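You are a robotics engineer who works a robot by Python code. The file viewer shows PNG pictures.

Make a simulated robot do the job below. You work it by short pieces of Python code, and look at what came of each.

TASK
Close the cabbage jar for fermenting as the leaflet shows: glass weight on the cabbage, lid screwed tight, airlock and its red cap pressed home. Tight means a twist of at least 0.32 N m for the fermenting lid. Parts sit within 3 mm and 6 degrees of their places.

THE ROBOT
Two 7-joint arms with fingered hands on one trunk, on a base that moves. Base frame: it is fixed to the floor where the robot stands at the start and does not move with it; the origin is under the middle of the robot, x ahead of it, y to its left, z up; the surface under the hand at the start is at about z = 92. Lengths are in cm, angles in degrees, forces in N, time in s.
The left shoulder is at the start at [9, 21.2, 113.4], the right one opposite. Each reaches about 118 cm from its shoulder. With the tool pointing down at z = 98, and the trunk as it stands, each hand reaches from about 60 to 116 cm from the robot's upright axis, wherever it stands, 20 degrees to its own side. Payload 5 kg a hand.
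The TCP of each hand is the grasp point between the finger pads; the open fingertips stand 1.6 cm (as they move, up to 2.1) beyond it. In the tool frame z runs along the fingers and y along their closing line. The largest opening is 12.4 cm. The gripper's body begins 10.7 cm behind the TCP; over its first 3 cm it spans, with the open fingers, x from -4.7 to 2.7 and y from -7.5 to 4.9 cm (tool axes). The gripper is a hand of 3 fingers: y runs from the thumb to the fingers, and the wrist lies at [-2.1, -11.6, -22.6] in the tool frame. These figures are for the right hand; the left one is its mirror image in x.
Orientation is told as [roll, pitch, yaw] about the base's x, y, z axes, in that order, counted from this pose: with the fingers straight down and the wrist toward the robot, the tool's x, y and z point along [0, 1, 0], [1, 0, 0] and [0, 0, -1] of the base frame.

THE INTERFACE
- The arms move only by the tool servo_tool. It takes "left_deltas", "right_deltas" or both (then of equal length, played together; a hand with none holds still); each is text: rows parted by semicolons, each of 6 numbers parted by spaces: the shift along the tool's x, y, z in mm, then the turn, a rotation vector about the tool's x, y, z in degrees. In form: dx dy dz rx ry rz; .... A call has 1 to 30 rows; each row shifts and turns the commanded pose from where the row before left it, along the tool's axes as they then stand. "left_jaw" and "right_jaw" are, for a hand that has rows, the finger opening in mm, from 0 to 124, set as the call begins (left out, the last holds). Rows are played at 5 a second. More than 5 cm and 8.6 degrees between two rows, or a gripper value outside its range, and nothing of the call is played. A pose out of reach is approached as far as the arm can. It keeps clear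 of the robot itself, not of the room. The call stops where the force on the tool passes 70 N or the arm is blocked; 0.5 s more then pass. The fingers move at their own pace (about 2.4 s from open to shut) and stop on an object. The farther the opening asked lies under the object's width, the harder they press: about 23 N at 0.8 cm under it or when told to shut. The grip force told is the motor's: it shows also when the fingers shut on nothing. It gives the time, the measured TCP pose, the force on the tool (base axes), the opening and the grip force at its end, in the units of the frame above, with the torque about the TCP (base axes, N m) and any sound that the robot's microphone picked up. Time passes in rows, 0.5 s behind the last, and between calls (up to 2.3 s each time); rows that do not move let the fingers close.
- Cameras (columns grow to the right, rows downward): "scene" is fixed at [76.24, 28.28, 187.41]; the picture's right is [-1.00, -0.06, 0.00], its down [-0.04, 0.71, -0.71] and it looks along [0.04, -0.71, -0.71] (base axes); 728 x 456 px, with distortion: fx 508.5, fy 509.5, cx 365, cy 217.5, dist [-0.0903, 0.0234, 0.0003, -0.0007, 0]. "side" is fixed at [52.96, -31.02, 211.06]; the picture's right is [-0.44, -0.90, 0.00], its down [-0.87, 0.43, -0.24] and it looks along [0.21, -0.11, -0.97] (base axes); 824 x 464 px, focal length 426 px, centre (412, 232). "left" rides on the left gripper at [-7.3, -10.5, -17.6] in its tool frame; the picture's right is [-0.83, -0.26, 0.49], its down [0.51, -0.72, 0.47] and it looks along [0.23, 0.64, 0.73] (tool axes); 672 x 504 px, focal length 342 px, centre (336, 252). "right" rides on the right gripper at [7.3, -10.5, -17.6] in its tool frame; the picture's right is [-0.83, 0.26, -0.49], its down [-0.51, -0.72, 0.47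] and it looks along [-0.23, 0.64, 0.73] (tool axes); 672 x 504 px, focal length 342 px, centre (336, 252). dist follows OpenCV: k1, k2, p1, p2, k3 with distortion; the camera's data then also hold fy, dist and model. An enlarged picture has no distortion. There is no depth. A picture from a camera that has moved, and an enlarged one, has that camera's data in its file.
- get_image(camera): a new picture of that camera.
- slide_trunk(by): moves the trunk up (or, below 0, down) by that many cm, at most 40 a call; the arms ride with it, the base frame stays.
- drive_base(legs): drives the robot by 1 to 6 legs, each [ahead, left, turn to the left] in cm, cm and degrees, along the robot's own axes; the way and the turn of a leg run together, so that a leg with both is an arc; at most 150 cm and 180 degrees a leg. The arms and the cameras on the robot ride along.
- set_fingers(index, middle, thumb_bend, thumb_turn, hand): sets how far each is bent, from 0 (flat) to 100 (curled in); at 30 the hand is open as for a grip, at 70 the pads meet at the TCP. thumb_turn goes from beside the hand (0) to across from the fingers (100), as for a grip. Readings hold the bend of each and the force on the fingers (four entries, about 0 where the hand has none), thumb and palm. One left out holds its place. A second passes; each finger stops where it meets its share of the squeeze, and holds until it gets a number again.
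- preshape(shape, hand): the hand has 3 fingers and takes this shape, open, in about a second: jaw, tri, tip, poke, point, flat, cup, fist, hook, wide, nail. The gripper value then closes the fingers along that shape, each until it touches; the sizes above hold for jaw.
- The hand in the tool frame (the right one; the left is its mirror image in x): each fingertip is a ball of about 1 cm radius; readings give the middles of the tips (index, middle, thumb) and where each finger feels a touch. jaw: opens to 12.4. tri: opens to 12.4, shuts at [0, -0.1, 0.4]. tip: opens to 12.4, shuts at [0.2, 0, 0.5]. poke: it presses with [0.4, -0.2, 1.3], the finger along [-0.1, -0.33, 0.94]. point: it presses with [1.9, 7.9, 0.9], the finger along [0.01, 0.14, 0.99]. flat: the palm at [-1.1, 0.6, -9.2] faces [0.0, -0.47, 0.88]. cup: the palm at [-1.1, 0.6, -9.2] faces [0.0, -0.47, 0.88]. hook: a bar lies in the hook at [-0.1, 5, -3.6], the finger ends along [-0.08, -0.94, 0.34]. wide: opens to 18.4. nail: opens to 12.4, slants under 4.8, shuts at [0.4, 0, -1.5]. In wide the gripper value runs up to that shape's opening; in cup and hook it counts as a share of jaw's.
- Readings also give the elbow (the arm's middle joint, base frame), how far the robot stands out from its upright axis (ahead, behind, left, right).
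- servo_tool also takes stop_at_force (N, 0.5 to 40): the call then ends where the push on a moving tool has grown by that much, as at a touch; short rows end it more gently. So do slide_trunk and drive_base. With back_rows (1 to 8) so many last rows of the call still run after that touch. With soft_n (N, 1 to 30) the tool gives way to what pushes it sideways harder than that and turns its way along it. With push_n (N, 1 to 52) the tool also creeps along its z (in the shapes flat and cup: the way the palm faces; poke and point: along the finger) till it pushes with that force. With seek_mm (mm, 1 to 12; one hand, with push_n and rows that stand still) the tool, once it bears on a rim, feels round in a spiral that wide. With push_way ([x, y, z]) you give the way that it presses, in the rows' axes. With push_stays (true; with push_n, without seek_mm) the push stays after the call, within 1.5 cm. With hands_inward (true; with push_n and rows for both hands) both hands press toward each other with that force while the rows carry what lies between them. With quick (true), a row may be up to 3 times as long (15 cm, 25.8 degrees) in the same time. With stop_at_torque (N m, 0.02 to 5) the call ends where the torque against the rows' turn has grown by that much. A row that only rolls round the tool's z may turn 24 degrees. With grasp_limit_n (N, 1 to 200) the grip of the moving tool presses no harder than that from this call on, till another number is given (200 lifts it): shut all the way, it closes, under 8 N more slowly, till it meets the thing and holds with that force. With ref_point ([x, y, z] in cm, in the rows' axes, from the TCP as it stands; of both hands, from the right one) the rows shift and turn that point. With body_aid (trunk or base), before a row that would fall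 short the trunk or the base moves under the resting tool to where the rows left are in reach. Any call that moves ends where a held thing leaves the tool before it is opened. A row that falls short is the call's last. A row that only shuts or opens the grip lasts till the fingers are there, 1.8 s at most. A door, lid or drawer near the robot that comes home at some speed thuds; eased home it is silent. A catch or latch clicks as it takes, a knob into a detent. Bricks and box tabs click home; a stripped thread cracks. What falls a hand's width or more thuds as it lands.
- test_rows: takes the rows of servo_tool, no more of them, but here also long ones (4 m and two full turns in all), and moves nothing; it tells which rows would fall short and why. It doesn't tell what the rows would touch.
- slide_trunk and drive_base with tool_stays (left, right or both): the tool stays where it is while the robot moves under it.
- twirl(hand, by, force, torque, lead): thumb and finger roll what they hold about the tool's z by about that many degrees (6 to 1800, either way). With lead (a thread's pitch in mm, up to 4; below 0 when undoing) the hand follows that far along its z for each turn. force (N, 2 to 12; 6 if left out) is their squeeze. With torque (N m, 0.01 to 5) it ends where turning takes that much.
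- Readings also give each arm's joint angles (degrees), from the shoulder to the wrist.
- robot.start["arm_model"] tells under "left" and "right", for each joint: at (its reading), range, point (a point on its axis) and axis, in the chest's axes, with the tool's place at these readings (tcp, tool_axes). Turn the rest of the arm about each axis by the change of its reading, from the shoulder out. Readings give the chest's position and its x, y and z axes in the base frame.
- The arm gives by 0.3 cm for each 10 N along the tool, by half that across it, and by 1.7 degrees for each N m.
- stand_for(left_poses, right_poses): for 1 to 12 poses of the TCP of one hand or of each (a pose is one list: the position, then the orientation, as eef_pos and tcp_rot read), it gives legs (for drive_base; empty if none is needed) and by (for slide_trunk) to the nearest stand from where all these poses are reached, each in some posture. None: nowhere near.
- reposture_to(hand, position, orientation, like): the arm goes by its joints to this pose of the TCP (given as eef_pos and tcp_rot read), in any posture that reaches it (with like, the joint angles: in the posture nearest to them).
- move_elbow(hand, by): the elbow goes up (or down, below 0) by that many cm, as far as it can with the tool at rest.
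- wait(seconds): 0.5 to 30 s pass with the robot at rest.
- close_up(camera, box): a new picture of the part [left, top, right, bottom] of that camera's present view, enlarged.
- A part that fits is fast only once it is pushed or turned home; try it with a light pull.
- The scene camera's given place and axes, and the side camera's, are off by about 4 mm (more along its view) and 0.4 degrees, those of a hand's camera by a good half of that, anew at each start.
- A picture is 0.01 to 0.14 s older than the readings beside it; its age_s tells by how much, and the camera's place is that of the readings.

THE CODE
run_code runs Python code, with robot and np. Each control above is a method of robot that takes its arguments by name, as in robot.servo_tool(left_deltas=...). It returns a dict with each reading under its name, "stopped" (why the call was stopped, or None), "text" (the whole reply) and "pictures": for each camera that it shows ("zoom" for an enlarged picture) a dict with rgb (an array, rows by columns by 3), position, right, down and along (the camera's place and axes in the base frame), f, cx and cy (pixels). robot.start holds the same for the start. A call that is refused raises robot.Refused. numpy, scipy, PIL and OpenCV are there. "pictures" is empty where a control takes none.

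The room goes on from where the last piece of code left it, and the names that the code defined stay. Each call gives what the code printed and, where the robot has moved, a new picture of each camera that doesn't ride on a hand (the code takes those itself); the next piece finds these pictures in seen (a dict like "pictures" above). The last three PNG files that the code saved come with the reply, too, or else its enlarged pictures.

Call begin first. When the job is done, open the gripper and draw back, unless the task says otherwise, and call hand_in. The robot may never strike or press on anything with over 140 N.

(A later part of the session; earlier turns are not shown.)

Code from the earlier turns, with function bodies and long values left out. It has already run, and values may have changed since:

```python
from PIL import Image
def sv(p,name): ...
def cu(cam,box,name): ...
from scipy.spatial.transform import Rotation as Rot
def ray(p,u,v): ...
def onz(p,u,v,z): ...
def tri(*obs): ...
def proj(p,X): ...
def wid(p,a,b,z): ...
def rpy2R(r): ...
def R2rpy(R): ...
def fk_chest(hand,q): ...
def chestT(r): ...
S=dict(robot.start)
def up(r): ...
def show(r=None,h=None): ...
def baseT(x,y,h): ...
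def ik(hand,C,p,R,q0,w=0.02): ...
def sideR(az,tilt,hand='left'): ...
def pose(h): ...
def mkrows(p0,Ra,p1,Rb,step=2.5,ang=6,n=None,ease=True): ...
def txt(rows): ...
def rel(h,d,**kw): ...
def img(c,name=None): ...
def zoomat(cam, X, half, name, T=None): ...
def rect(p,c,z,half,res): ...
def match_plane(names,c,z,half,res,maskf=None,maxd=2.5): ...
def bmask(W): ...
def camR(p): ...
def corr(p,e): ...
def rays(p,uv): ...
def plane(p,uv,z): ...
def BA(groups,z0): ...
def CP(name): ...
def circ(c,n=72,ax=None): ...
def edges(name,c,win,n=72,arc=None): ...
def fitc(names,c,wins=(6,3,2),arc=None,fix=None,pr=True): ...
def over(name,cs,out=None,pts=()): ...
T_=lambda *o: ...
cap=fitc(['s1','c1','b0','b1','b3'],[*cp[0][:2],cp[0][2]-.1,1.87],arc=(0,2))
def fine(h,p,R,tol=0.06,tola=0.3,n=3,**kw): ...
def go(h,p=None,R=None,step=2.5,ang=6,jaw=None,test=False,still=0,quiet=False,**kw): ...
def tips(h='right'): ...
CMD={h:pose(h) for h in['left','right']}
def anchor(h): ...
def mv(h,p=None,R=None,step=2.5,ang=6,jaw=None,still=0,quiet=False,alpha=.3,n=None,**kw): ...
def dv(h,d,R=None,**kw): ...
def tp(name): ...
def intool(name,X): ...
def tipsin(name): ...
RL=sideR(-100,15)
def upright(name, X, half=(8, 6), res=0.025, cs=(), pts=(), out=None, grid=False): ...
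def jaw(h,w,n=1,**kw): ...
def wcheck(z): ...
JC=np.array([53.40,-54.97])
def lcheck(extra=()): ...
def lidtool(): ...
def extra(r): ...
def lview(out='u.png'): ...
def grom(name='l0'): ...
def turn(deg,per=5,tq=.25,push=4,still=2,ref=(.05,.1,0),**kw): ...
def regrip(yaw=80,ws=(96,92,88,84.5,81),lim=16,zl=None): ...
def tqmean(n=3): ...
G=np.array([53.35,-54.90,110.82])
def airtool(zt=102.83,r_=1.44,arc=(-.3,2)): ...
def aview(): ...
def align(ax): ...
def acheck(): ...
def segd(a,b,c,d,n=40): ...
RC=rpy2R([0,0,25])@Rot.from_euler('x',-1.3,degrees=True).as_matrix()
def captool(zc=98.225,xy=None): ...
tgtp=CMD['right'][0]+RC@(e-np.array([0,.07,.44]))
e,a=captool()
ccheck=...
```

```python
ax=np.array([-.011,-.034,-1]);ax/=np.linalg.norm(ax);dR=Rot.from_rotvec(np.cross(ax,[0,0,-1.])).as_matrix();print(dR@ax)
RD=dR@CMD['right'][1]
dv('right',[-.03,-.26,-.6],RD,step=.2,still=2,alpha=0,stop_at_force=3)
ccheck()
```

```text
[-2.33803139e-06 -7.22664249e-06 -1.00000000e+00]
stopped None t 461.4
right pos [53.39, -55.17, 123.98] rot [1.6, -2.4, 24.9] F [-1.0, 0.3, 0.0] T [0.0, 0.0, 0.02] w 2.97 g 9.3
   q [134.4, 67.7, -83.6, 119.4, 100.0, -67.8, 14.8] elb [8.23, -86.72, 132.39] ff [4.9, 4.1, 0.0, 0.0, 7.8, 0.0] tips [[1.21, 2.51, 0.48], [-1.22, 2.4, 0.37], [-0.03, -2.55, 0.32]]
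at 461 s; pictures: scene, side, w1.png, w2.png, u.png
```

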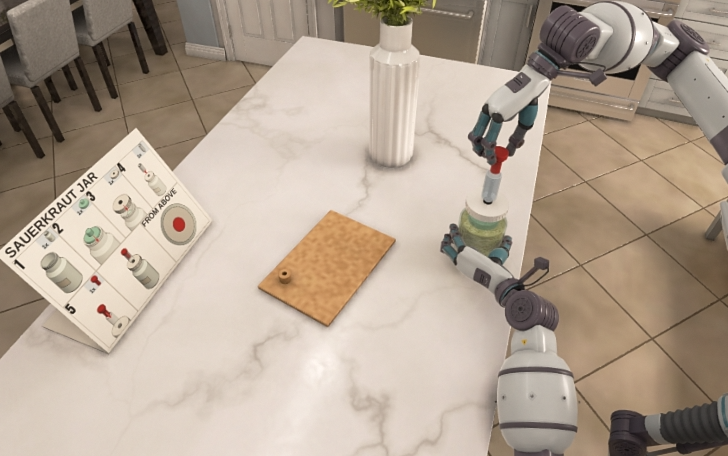

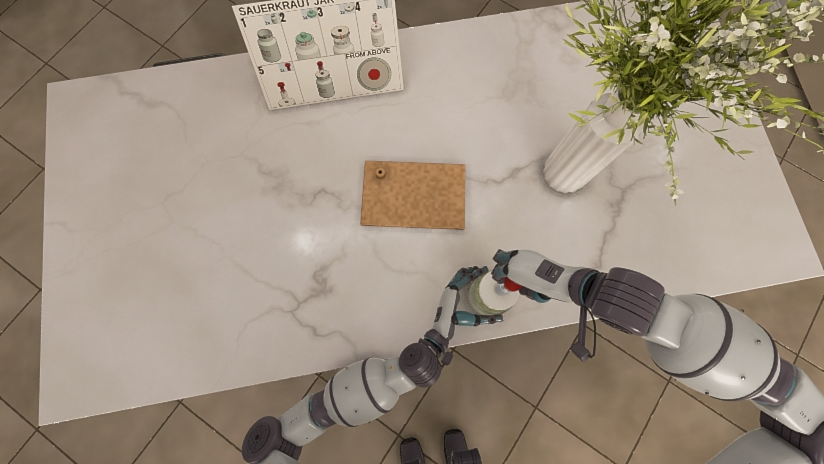

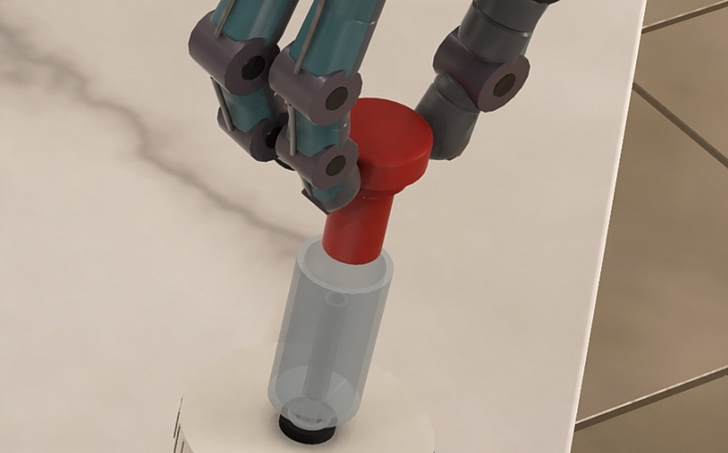

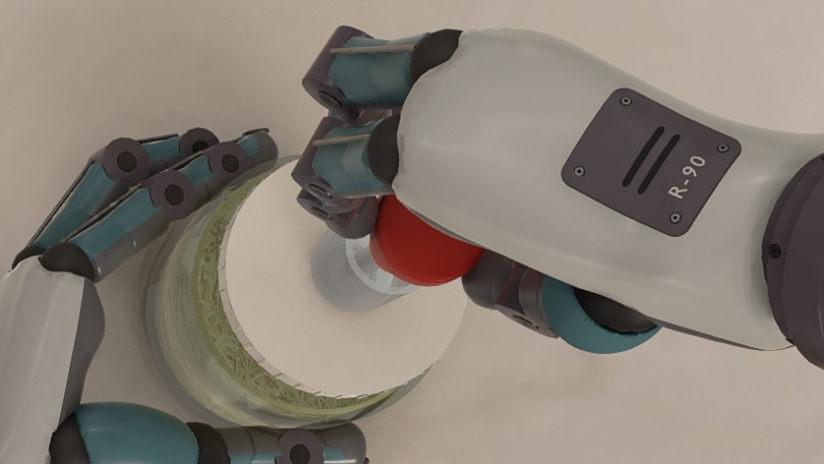

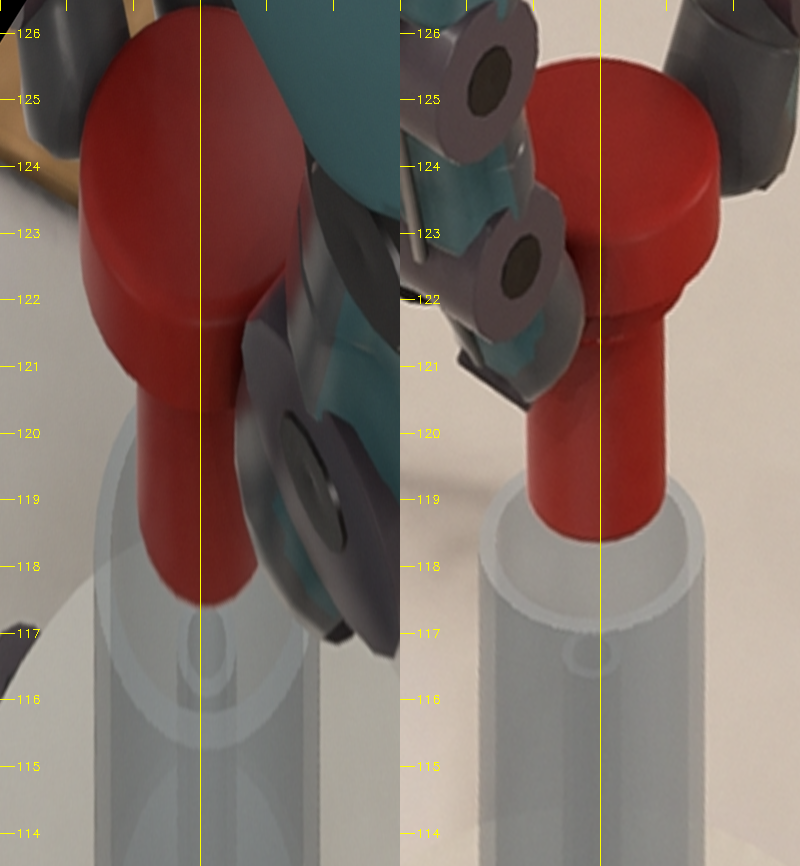

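```python
dv('right',[.05,-.02,0],quiet=True,alpha=0)
r=dv('right',[0,0,-3.4],step=.2,alpha=0,stop_at_force=3.5,still=2)
if not r['stopped']:
    r=dv('right',[0,0,-1.6],step=.07,alpha=0,stop_at_force=7)
r=up(robot.wait(seconds=.6));show(r,'right');print(extra(r))
ccheck(118);zoomat('left',[*G[:2],116],125,'l0');upright('l0',[*G[:2],116],half=(3.5,4.6),res=.011,grid=True,out='l0.png');
```

```text
stopped None t 466.6
right pos [53.39, -55.23, 120.37] rot [1.6, -2.4, 24.9] F [0.5, 0.2, 0.0] T [-0.01, -0.02, 0.01] w 2.97 g 9.1
   q [131.3, 68.8, -84.2, 121.3, 97.1, -65.2, 15.1] elb [7.88, -86.83, 130.76] ff [4.9, 4.0, 0.1, 0.0, 7.8, 0.1] tips [[1.21, 2.51, 0.48], [-1.22, 2.4, 0.37], [-0.03, -2.55, 0.32]]
stopped None t 471.9
right pos [53.34, -55.19, 119.08] rot [1.7, -2.6, 25.0] F [-0.5, -1.4, 4.8] T [0.04, 0.0, 0.07] w 3.05 g 12.6
   q [130.0, 69.1, -84.5, 121.9, 95.8, -64.0, 15.3] elb [7.36, -87.11, 130.02] ff [6.5, 5.6, 0.0, 0.0, 12.3, 0.0] tips [[1.21, 2.37, 0.52], [-1.22, 2.4, 0.37], [0.05, -2.47, 0.34]]
stopped None t 472.5
right pos [53.34, -55.19, 119.07] rot [1.7, -2.6, 25.0] F [-0.2, -1.6, 3.1] T [0.0, 0.01, 0.02] w 3.08 g 13.4
   q [130.0, 69.1, -84.5, 121.9, 95.8, -64.0, 15.3] elb [7.36, -87.11, 130.02] ff [7.0, 5.4, 0.1, 0.0, 12.4, 0.0] tips [[1.21, 2.37, 0.52], [-1.22, 2.4, 0.37], [-0.04, -2.63, 0.32]]
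[]
at 473 s; pictures: scene, side, w2.png, u.png, l0.png
```

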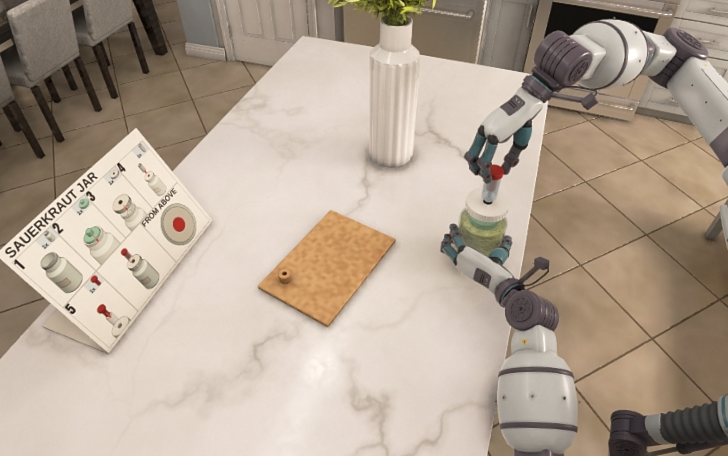

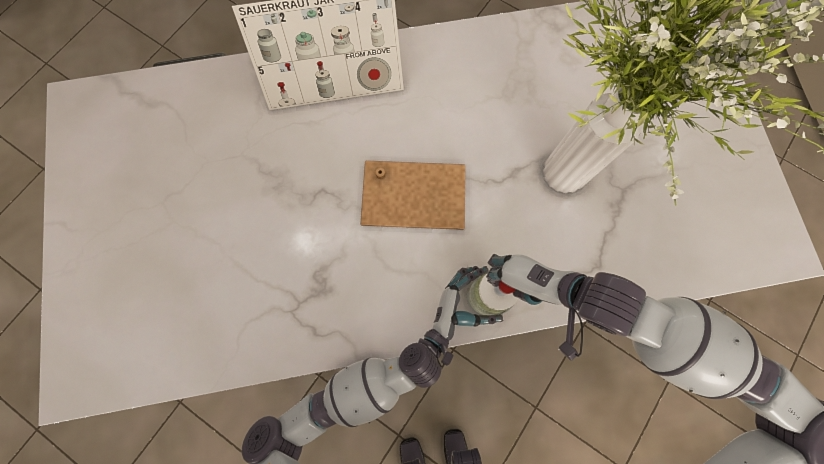

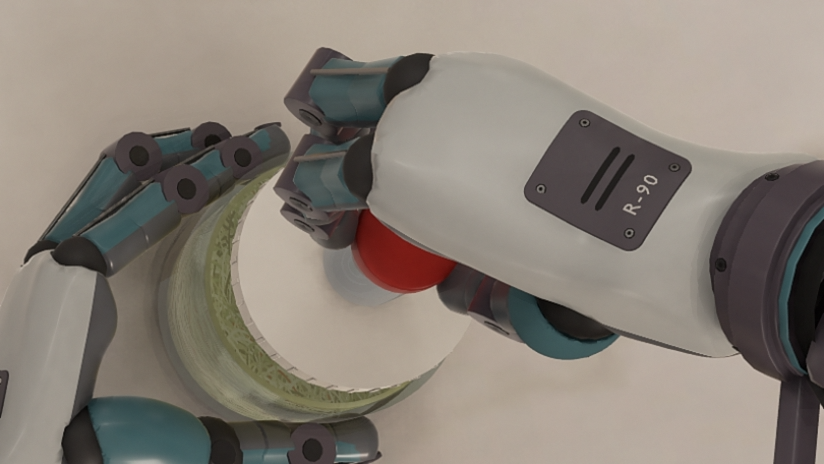

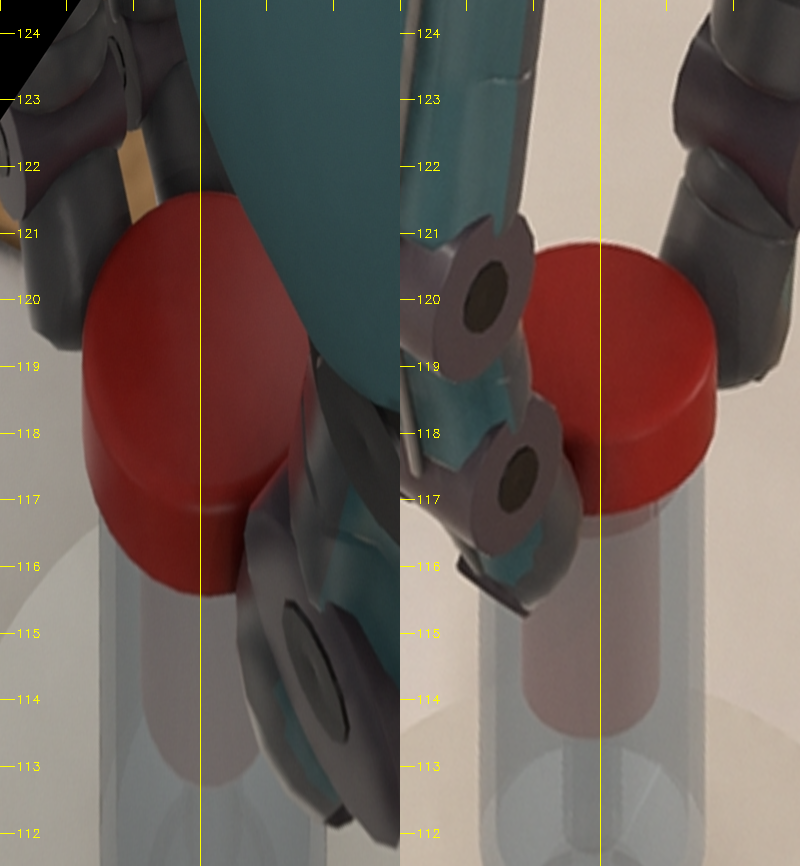

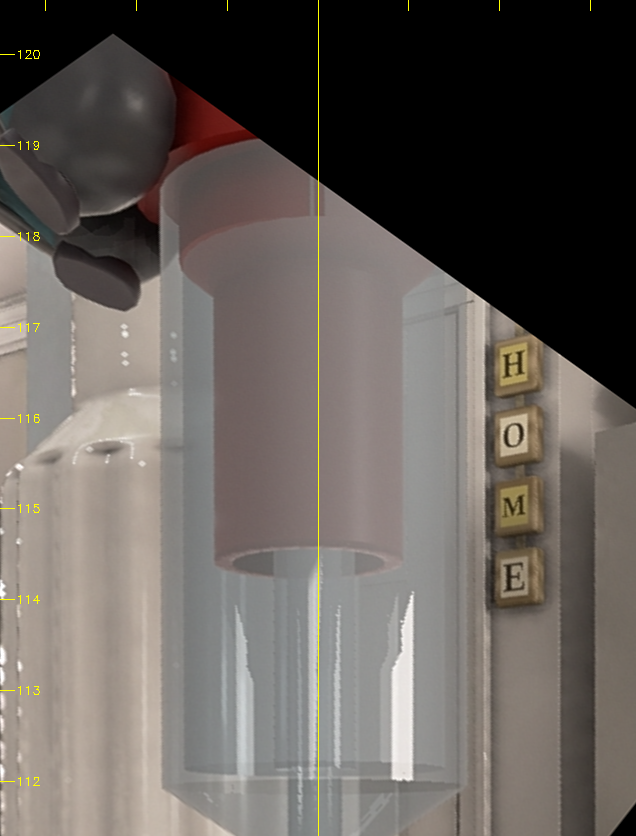

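```python
r=up(robot.servo_tool(right_deltas=';'.join(['0 0 0 0 0 0']*8),push_n=10));show(r,'right');print(extra(r));anchor('right')
zoomat('left',[*G[:2],116],125,'l0');upright('l0',[*G[:2],116],half=(3.5,4.6),res=.011,grid=True,out='l0.png');
```

```text
stopped None t 474.3
right pos [53.39, -55.21, 119.01] rot [1.5, -2.8, 24.9] F [-0.7, -1.1, 8.8] T [0.06, 0.0, -0.03] w 3.14 g 13.0
   q [129.7, 69.3, -84.4, 122.1, 95.5, -63.8, 15.3] elb [7.28, -87.11, 130.45] ff [7.7, 5.9, 0.0, 0.0, 13.5, 0.1] tips [[1.21, 2.37, 0.52], [-1.26, 2.34, 0.34], [-0.04, -2.63, 0.32]]
["right joints allow a turn about the tool's z of: [170.0, -190.0]", 'heard: snap']
at 474 s; pictures: scene, side, l0.png
```

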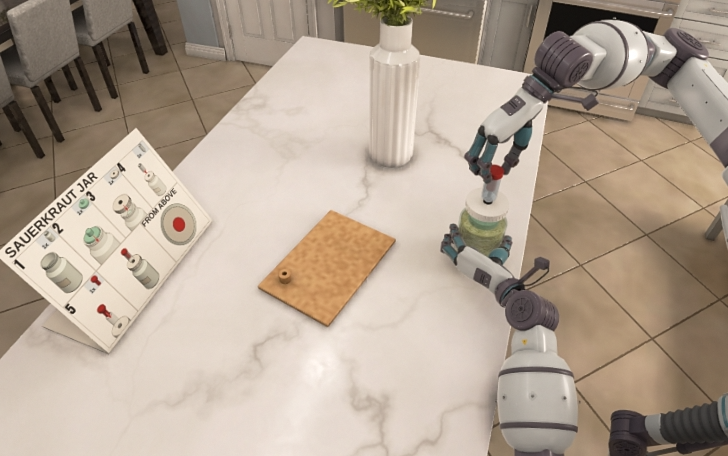

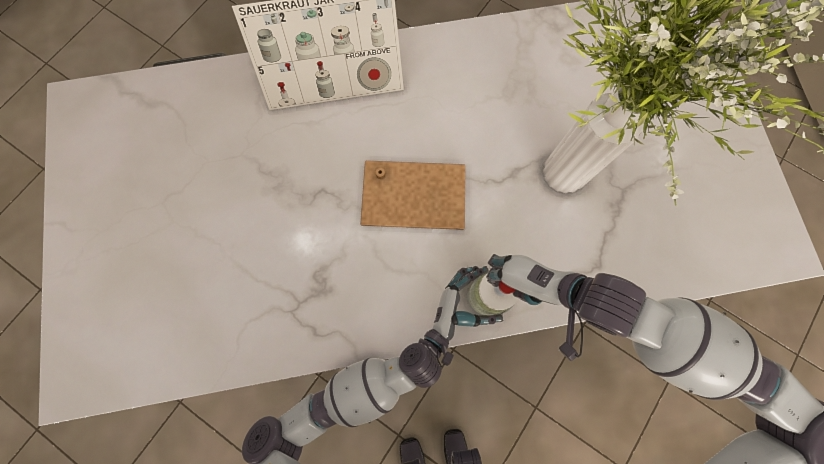

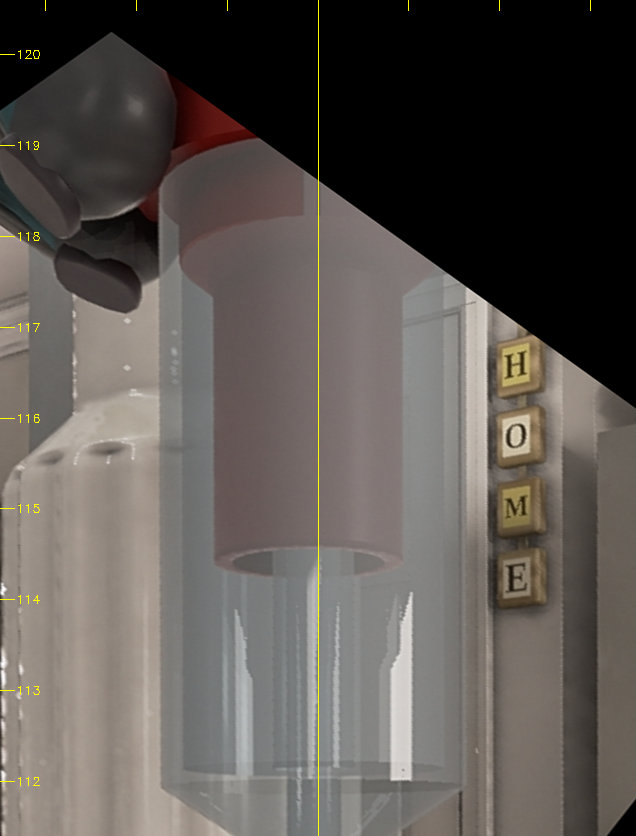

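```python
r=up(robot.servo_tool(right_deltas='0 0 -1 0 0 0;0 0 -1 0 0 0;0 0 -1 0 0 0;0 0 0 0 0 0'));show(r,'right');print(extra(r))
r=jaw('right',62,3);print(extra(r));anchor('right')
dv('right',[0,0,9],step=.8,stop_at_force=4)
r=jaw('left',124,4);show(r,'left');print(extra(r));anchor('left')
dv('left',-12*RL[:,2],step=.7,stop_at_force=4)
```

```text
stopped None t 475.2
right pos [53.37, -55.24, 119.06] rot [1.5, -2.7, 24.9] F [-1.0, -2.1, 5.0] T [0.0, 0.03, -0.03] w 3.14 g 12.6
   q [129.7, 69.2, -84.3, 122.0, 95.6, -64.0, 15.3] elb [7.28, -87.11, 130.45] ff [7.3, 5.5, 0.0, 0.0, 13.0, 0.0] tips [[1.21, 2.37, 0.52], [-1.26, 2.34, 0.34], [-0.04, -2.63, 0.32]]
["right joints allow a turn about the tool's z of: [170.0, -180.0]"]
["right joints allow a turn about the tool's z of: [170.0, -180.0]"]
stopped None t 482.2
right pos [53.5, -55.05, 127.82] rot [1.5, -2.7, 24.9] F [0.0, 0.3, -0.7] T [0.01, -0.01, -0.03] w 6.04 g 0.1
   q [135.7, 65.9, -80.2, 116.8, 102.1, -71.6, 14.8] elb [9.4, -86.27, 133.38] ff [0.1, 0.1, 0.0, 0.1, 0.0, 0.0] tips [[1.18, 4.08, 0.56], [-1.2, 4.11, 0.52], [-0.11, -4.25, 0.41]]
stopped None t 487.9
left pos [53.57, -54.68, 99.49] rot [-75.1, 0.1, -10.0] F [0.7, 0.3, 0.1] T [0.02, 0.01, -0.01] w 11.87 g 0.2
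   q [64.3, 28.1, -63.6, 121.8, 2.9, -42.2, 125.3] elb [44.58, 11.87, 91.44] ff [0.0, 0.0, 0.1, 0.0, 0.0, 0.1] tips [[-0.85, 7.06, 0.43], [1.54, 7.14, 0.54], [-0.03, -7.21, 0.13]]
["left joints allow a turn about the tool's z of: [340.0, -110.0]"]
stopped None t 493.5
left pos [55.7, -43.18, 102.63] rot [-75.1, 0.1, -10.0] F [0.0, -0.4, 0.3] T [0.02, 0.0, 0.02] w 11.87 g 0.0
   q [64.5, 44.0, -60.0, 130.4, 10.3, -36.7, 126.8] elb [43.72, 24.31, 97.66] ff [0.1, 0.0, 0.1, 0.1, 0.1, 0.1] tips [[-0.85, 7.06, 0.43], [1.54, 7.14, 0.54], [-0.03, -7.21, 0.13]]
at 494 s; pictures: scene, side
```

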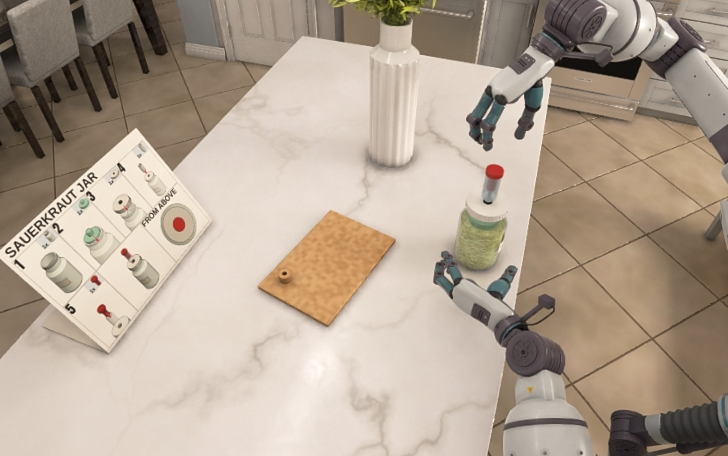

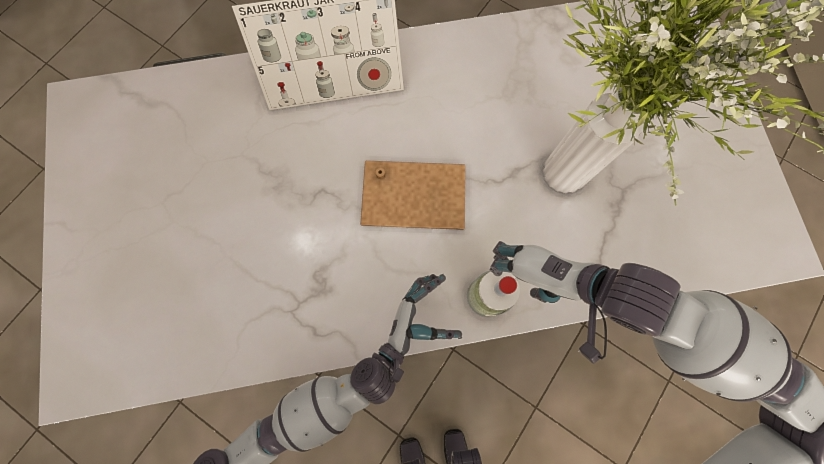

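```python
mv('left',[57.5,-33,108],RL,step=1.5,quiet=True)
mv('right',[46,-66,130],rpy2R([0,0,35]),step=1.5,jaw=124,still=2,quiet=True)
up(robot.wait(seconds=3));show()
zoomat('left',[*JC,110],125,'l0');zoomat('right',[*JC,110],90,'w0');zoomat('scene',[*JC,107],55,'w1');zoomat('side',[*JC,110],38,'w2')
ims=[upright(n,[*JC,108],half=(7,14),res=.03,grid=True) for n in['l0','w1','w0']]
Image.fromarray(np.hstack(ims)).save('u.png')
Image.fromarray(np.hstack([upright('l0',[*JC,107],half=(6.5,5),res=.015,grid=True),upright('l0',[*JC,115.5],half=(3.5,5),res=.015,grid=True)])).save('o.png')
```

```text
stopped None t 501.9
left pos [57.6, -33.14, 108.02] rot [-75.1, 0.1, -10.0] F [0.2, -0.1, 1.2] T [0.04, 0.01, 0.01] w 11.87 g 0.1
   q [68.0, 60.2, -56.1, 135.9, 21.9, -29.1, 127.1] elb [41.32, 33.93, 106.64] ff [0.1, 0.1, 0.1, 0.0, 0.1, 0.0] tips [[-0.85, 7.06, 0.43], [1.54, 7.14, 0.54], [-0.03, -7.21, 0.13]]
right pos [45.93, -66.0, 129.84] rot [0.1, 0.1, 35.0] F [0.4, -0.5, -0.2] T [0.0, -0.04, 0.02] w 11.77 g 0.1
   q [136.4, 76.0, -77.1, 111.7, 114.3, -81.3, -9.0] elb [1.55, -87.63, 130.91] ff [0.0, 0.0, 0.0, 0.1, 0.1, 0.0] tips [[1.17, 6.92, 0.54], [-1.21, 7.02, 0.46], [-0.01, -7.17, 0.13]]
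at 506 s; pictures: scene, side, w2.png, u.png, o.png
```

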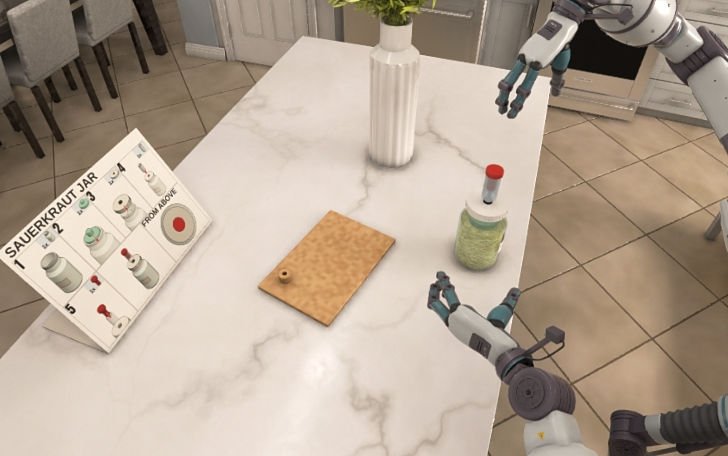

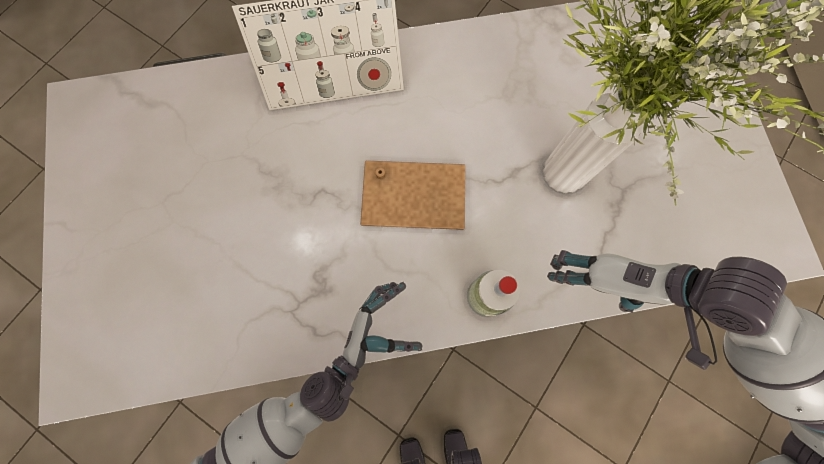

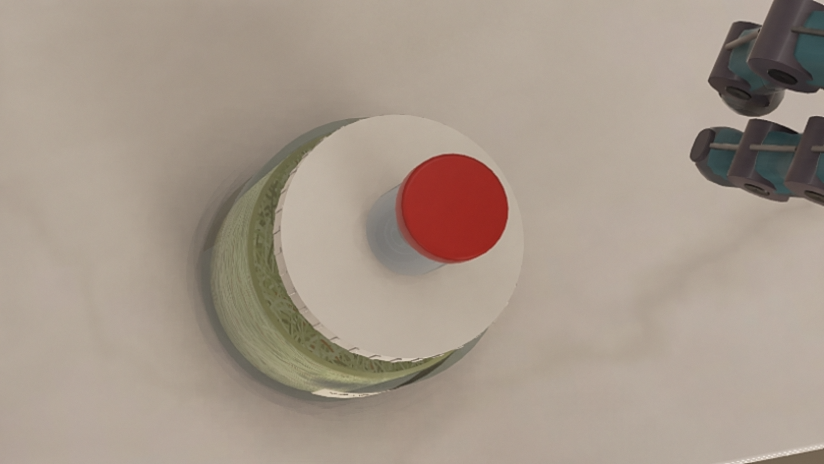

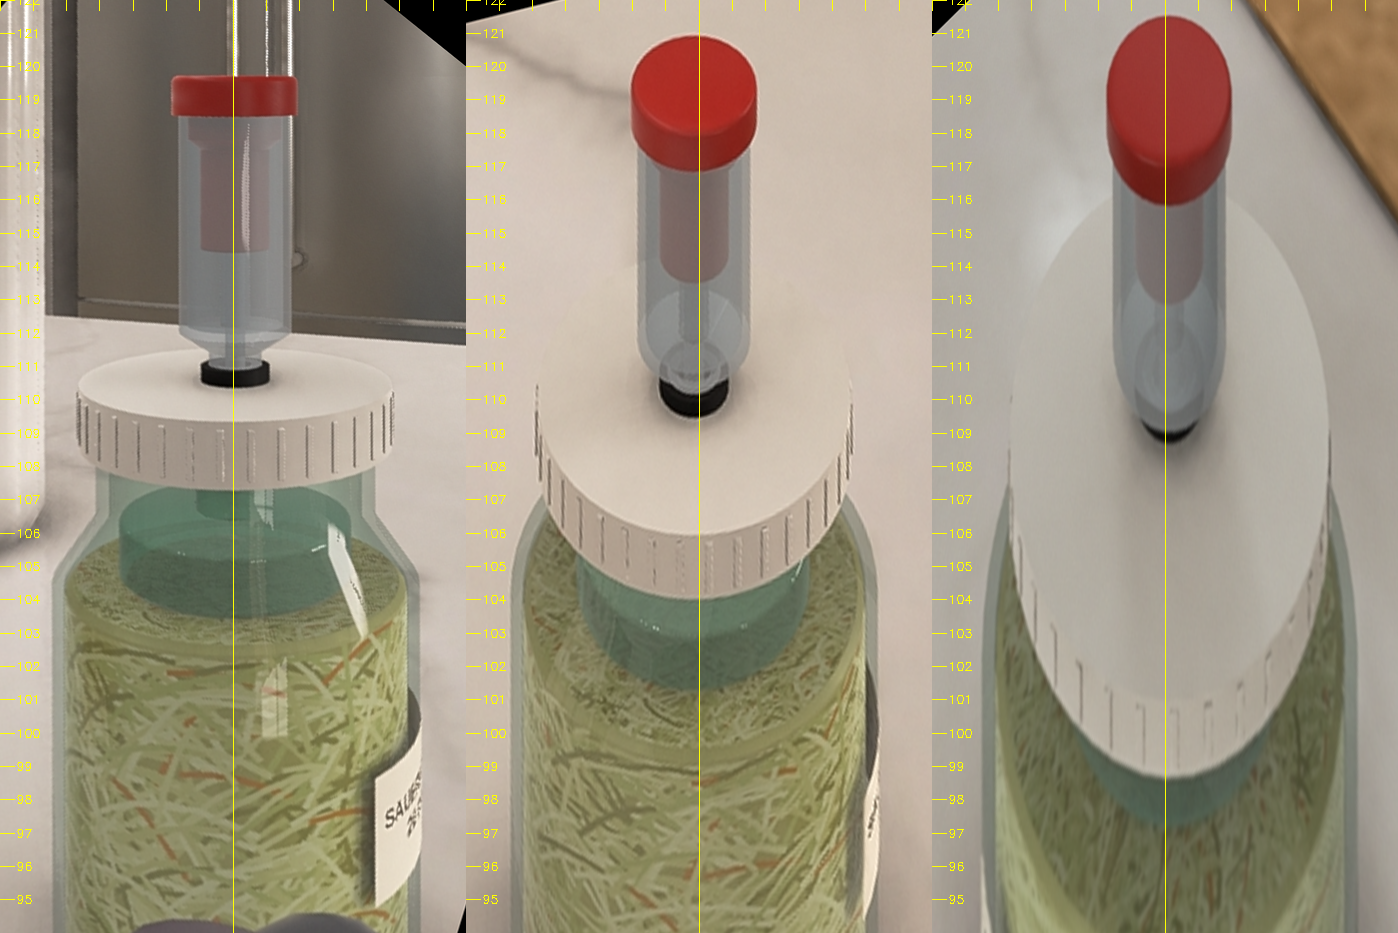

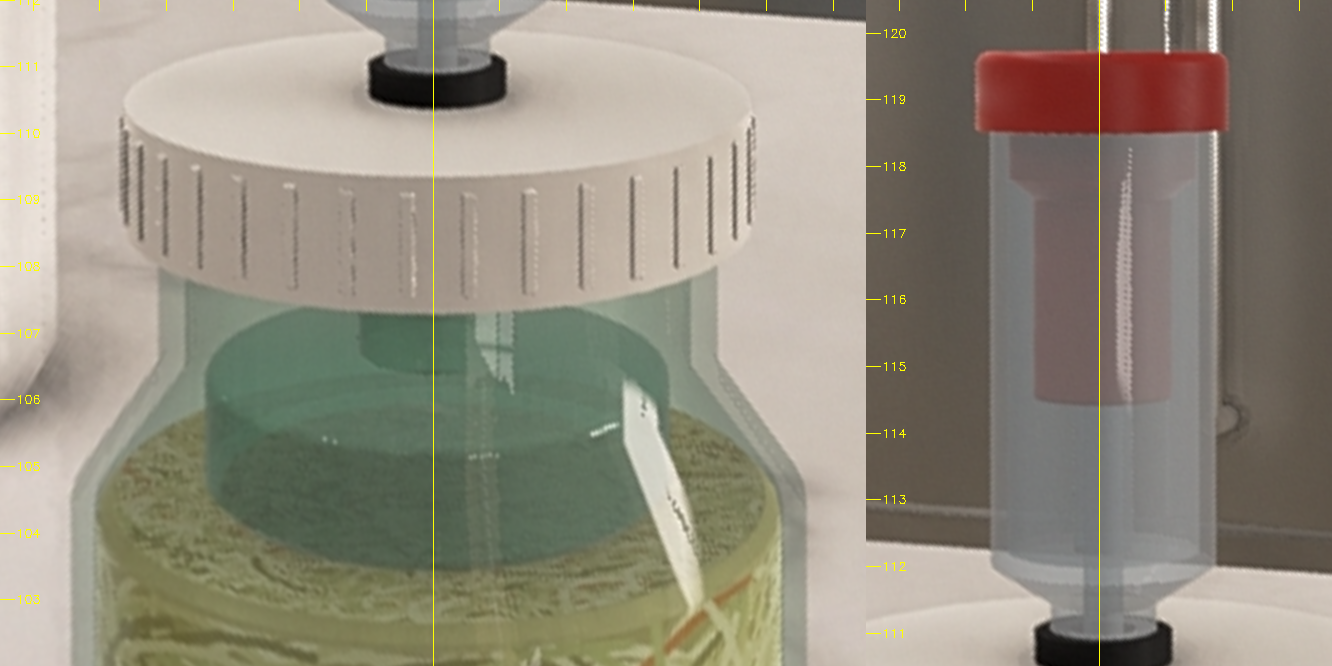

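Request:
hand_in()

```text
Handed in.
```

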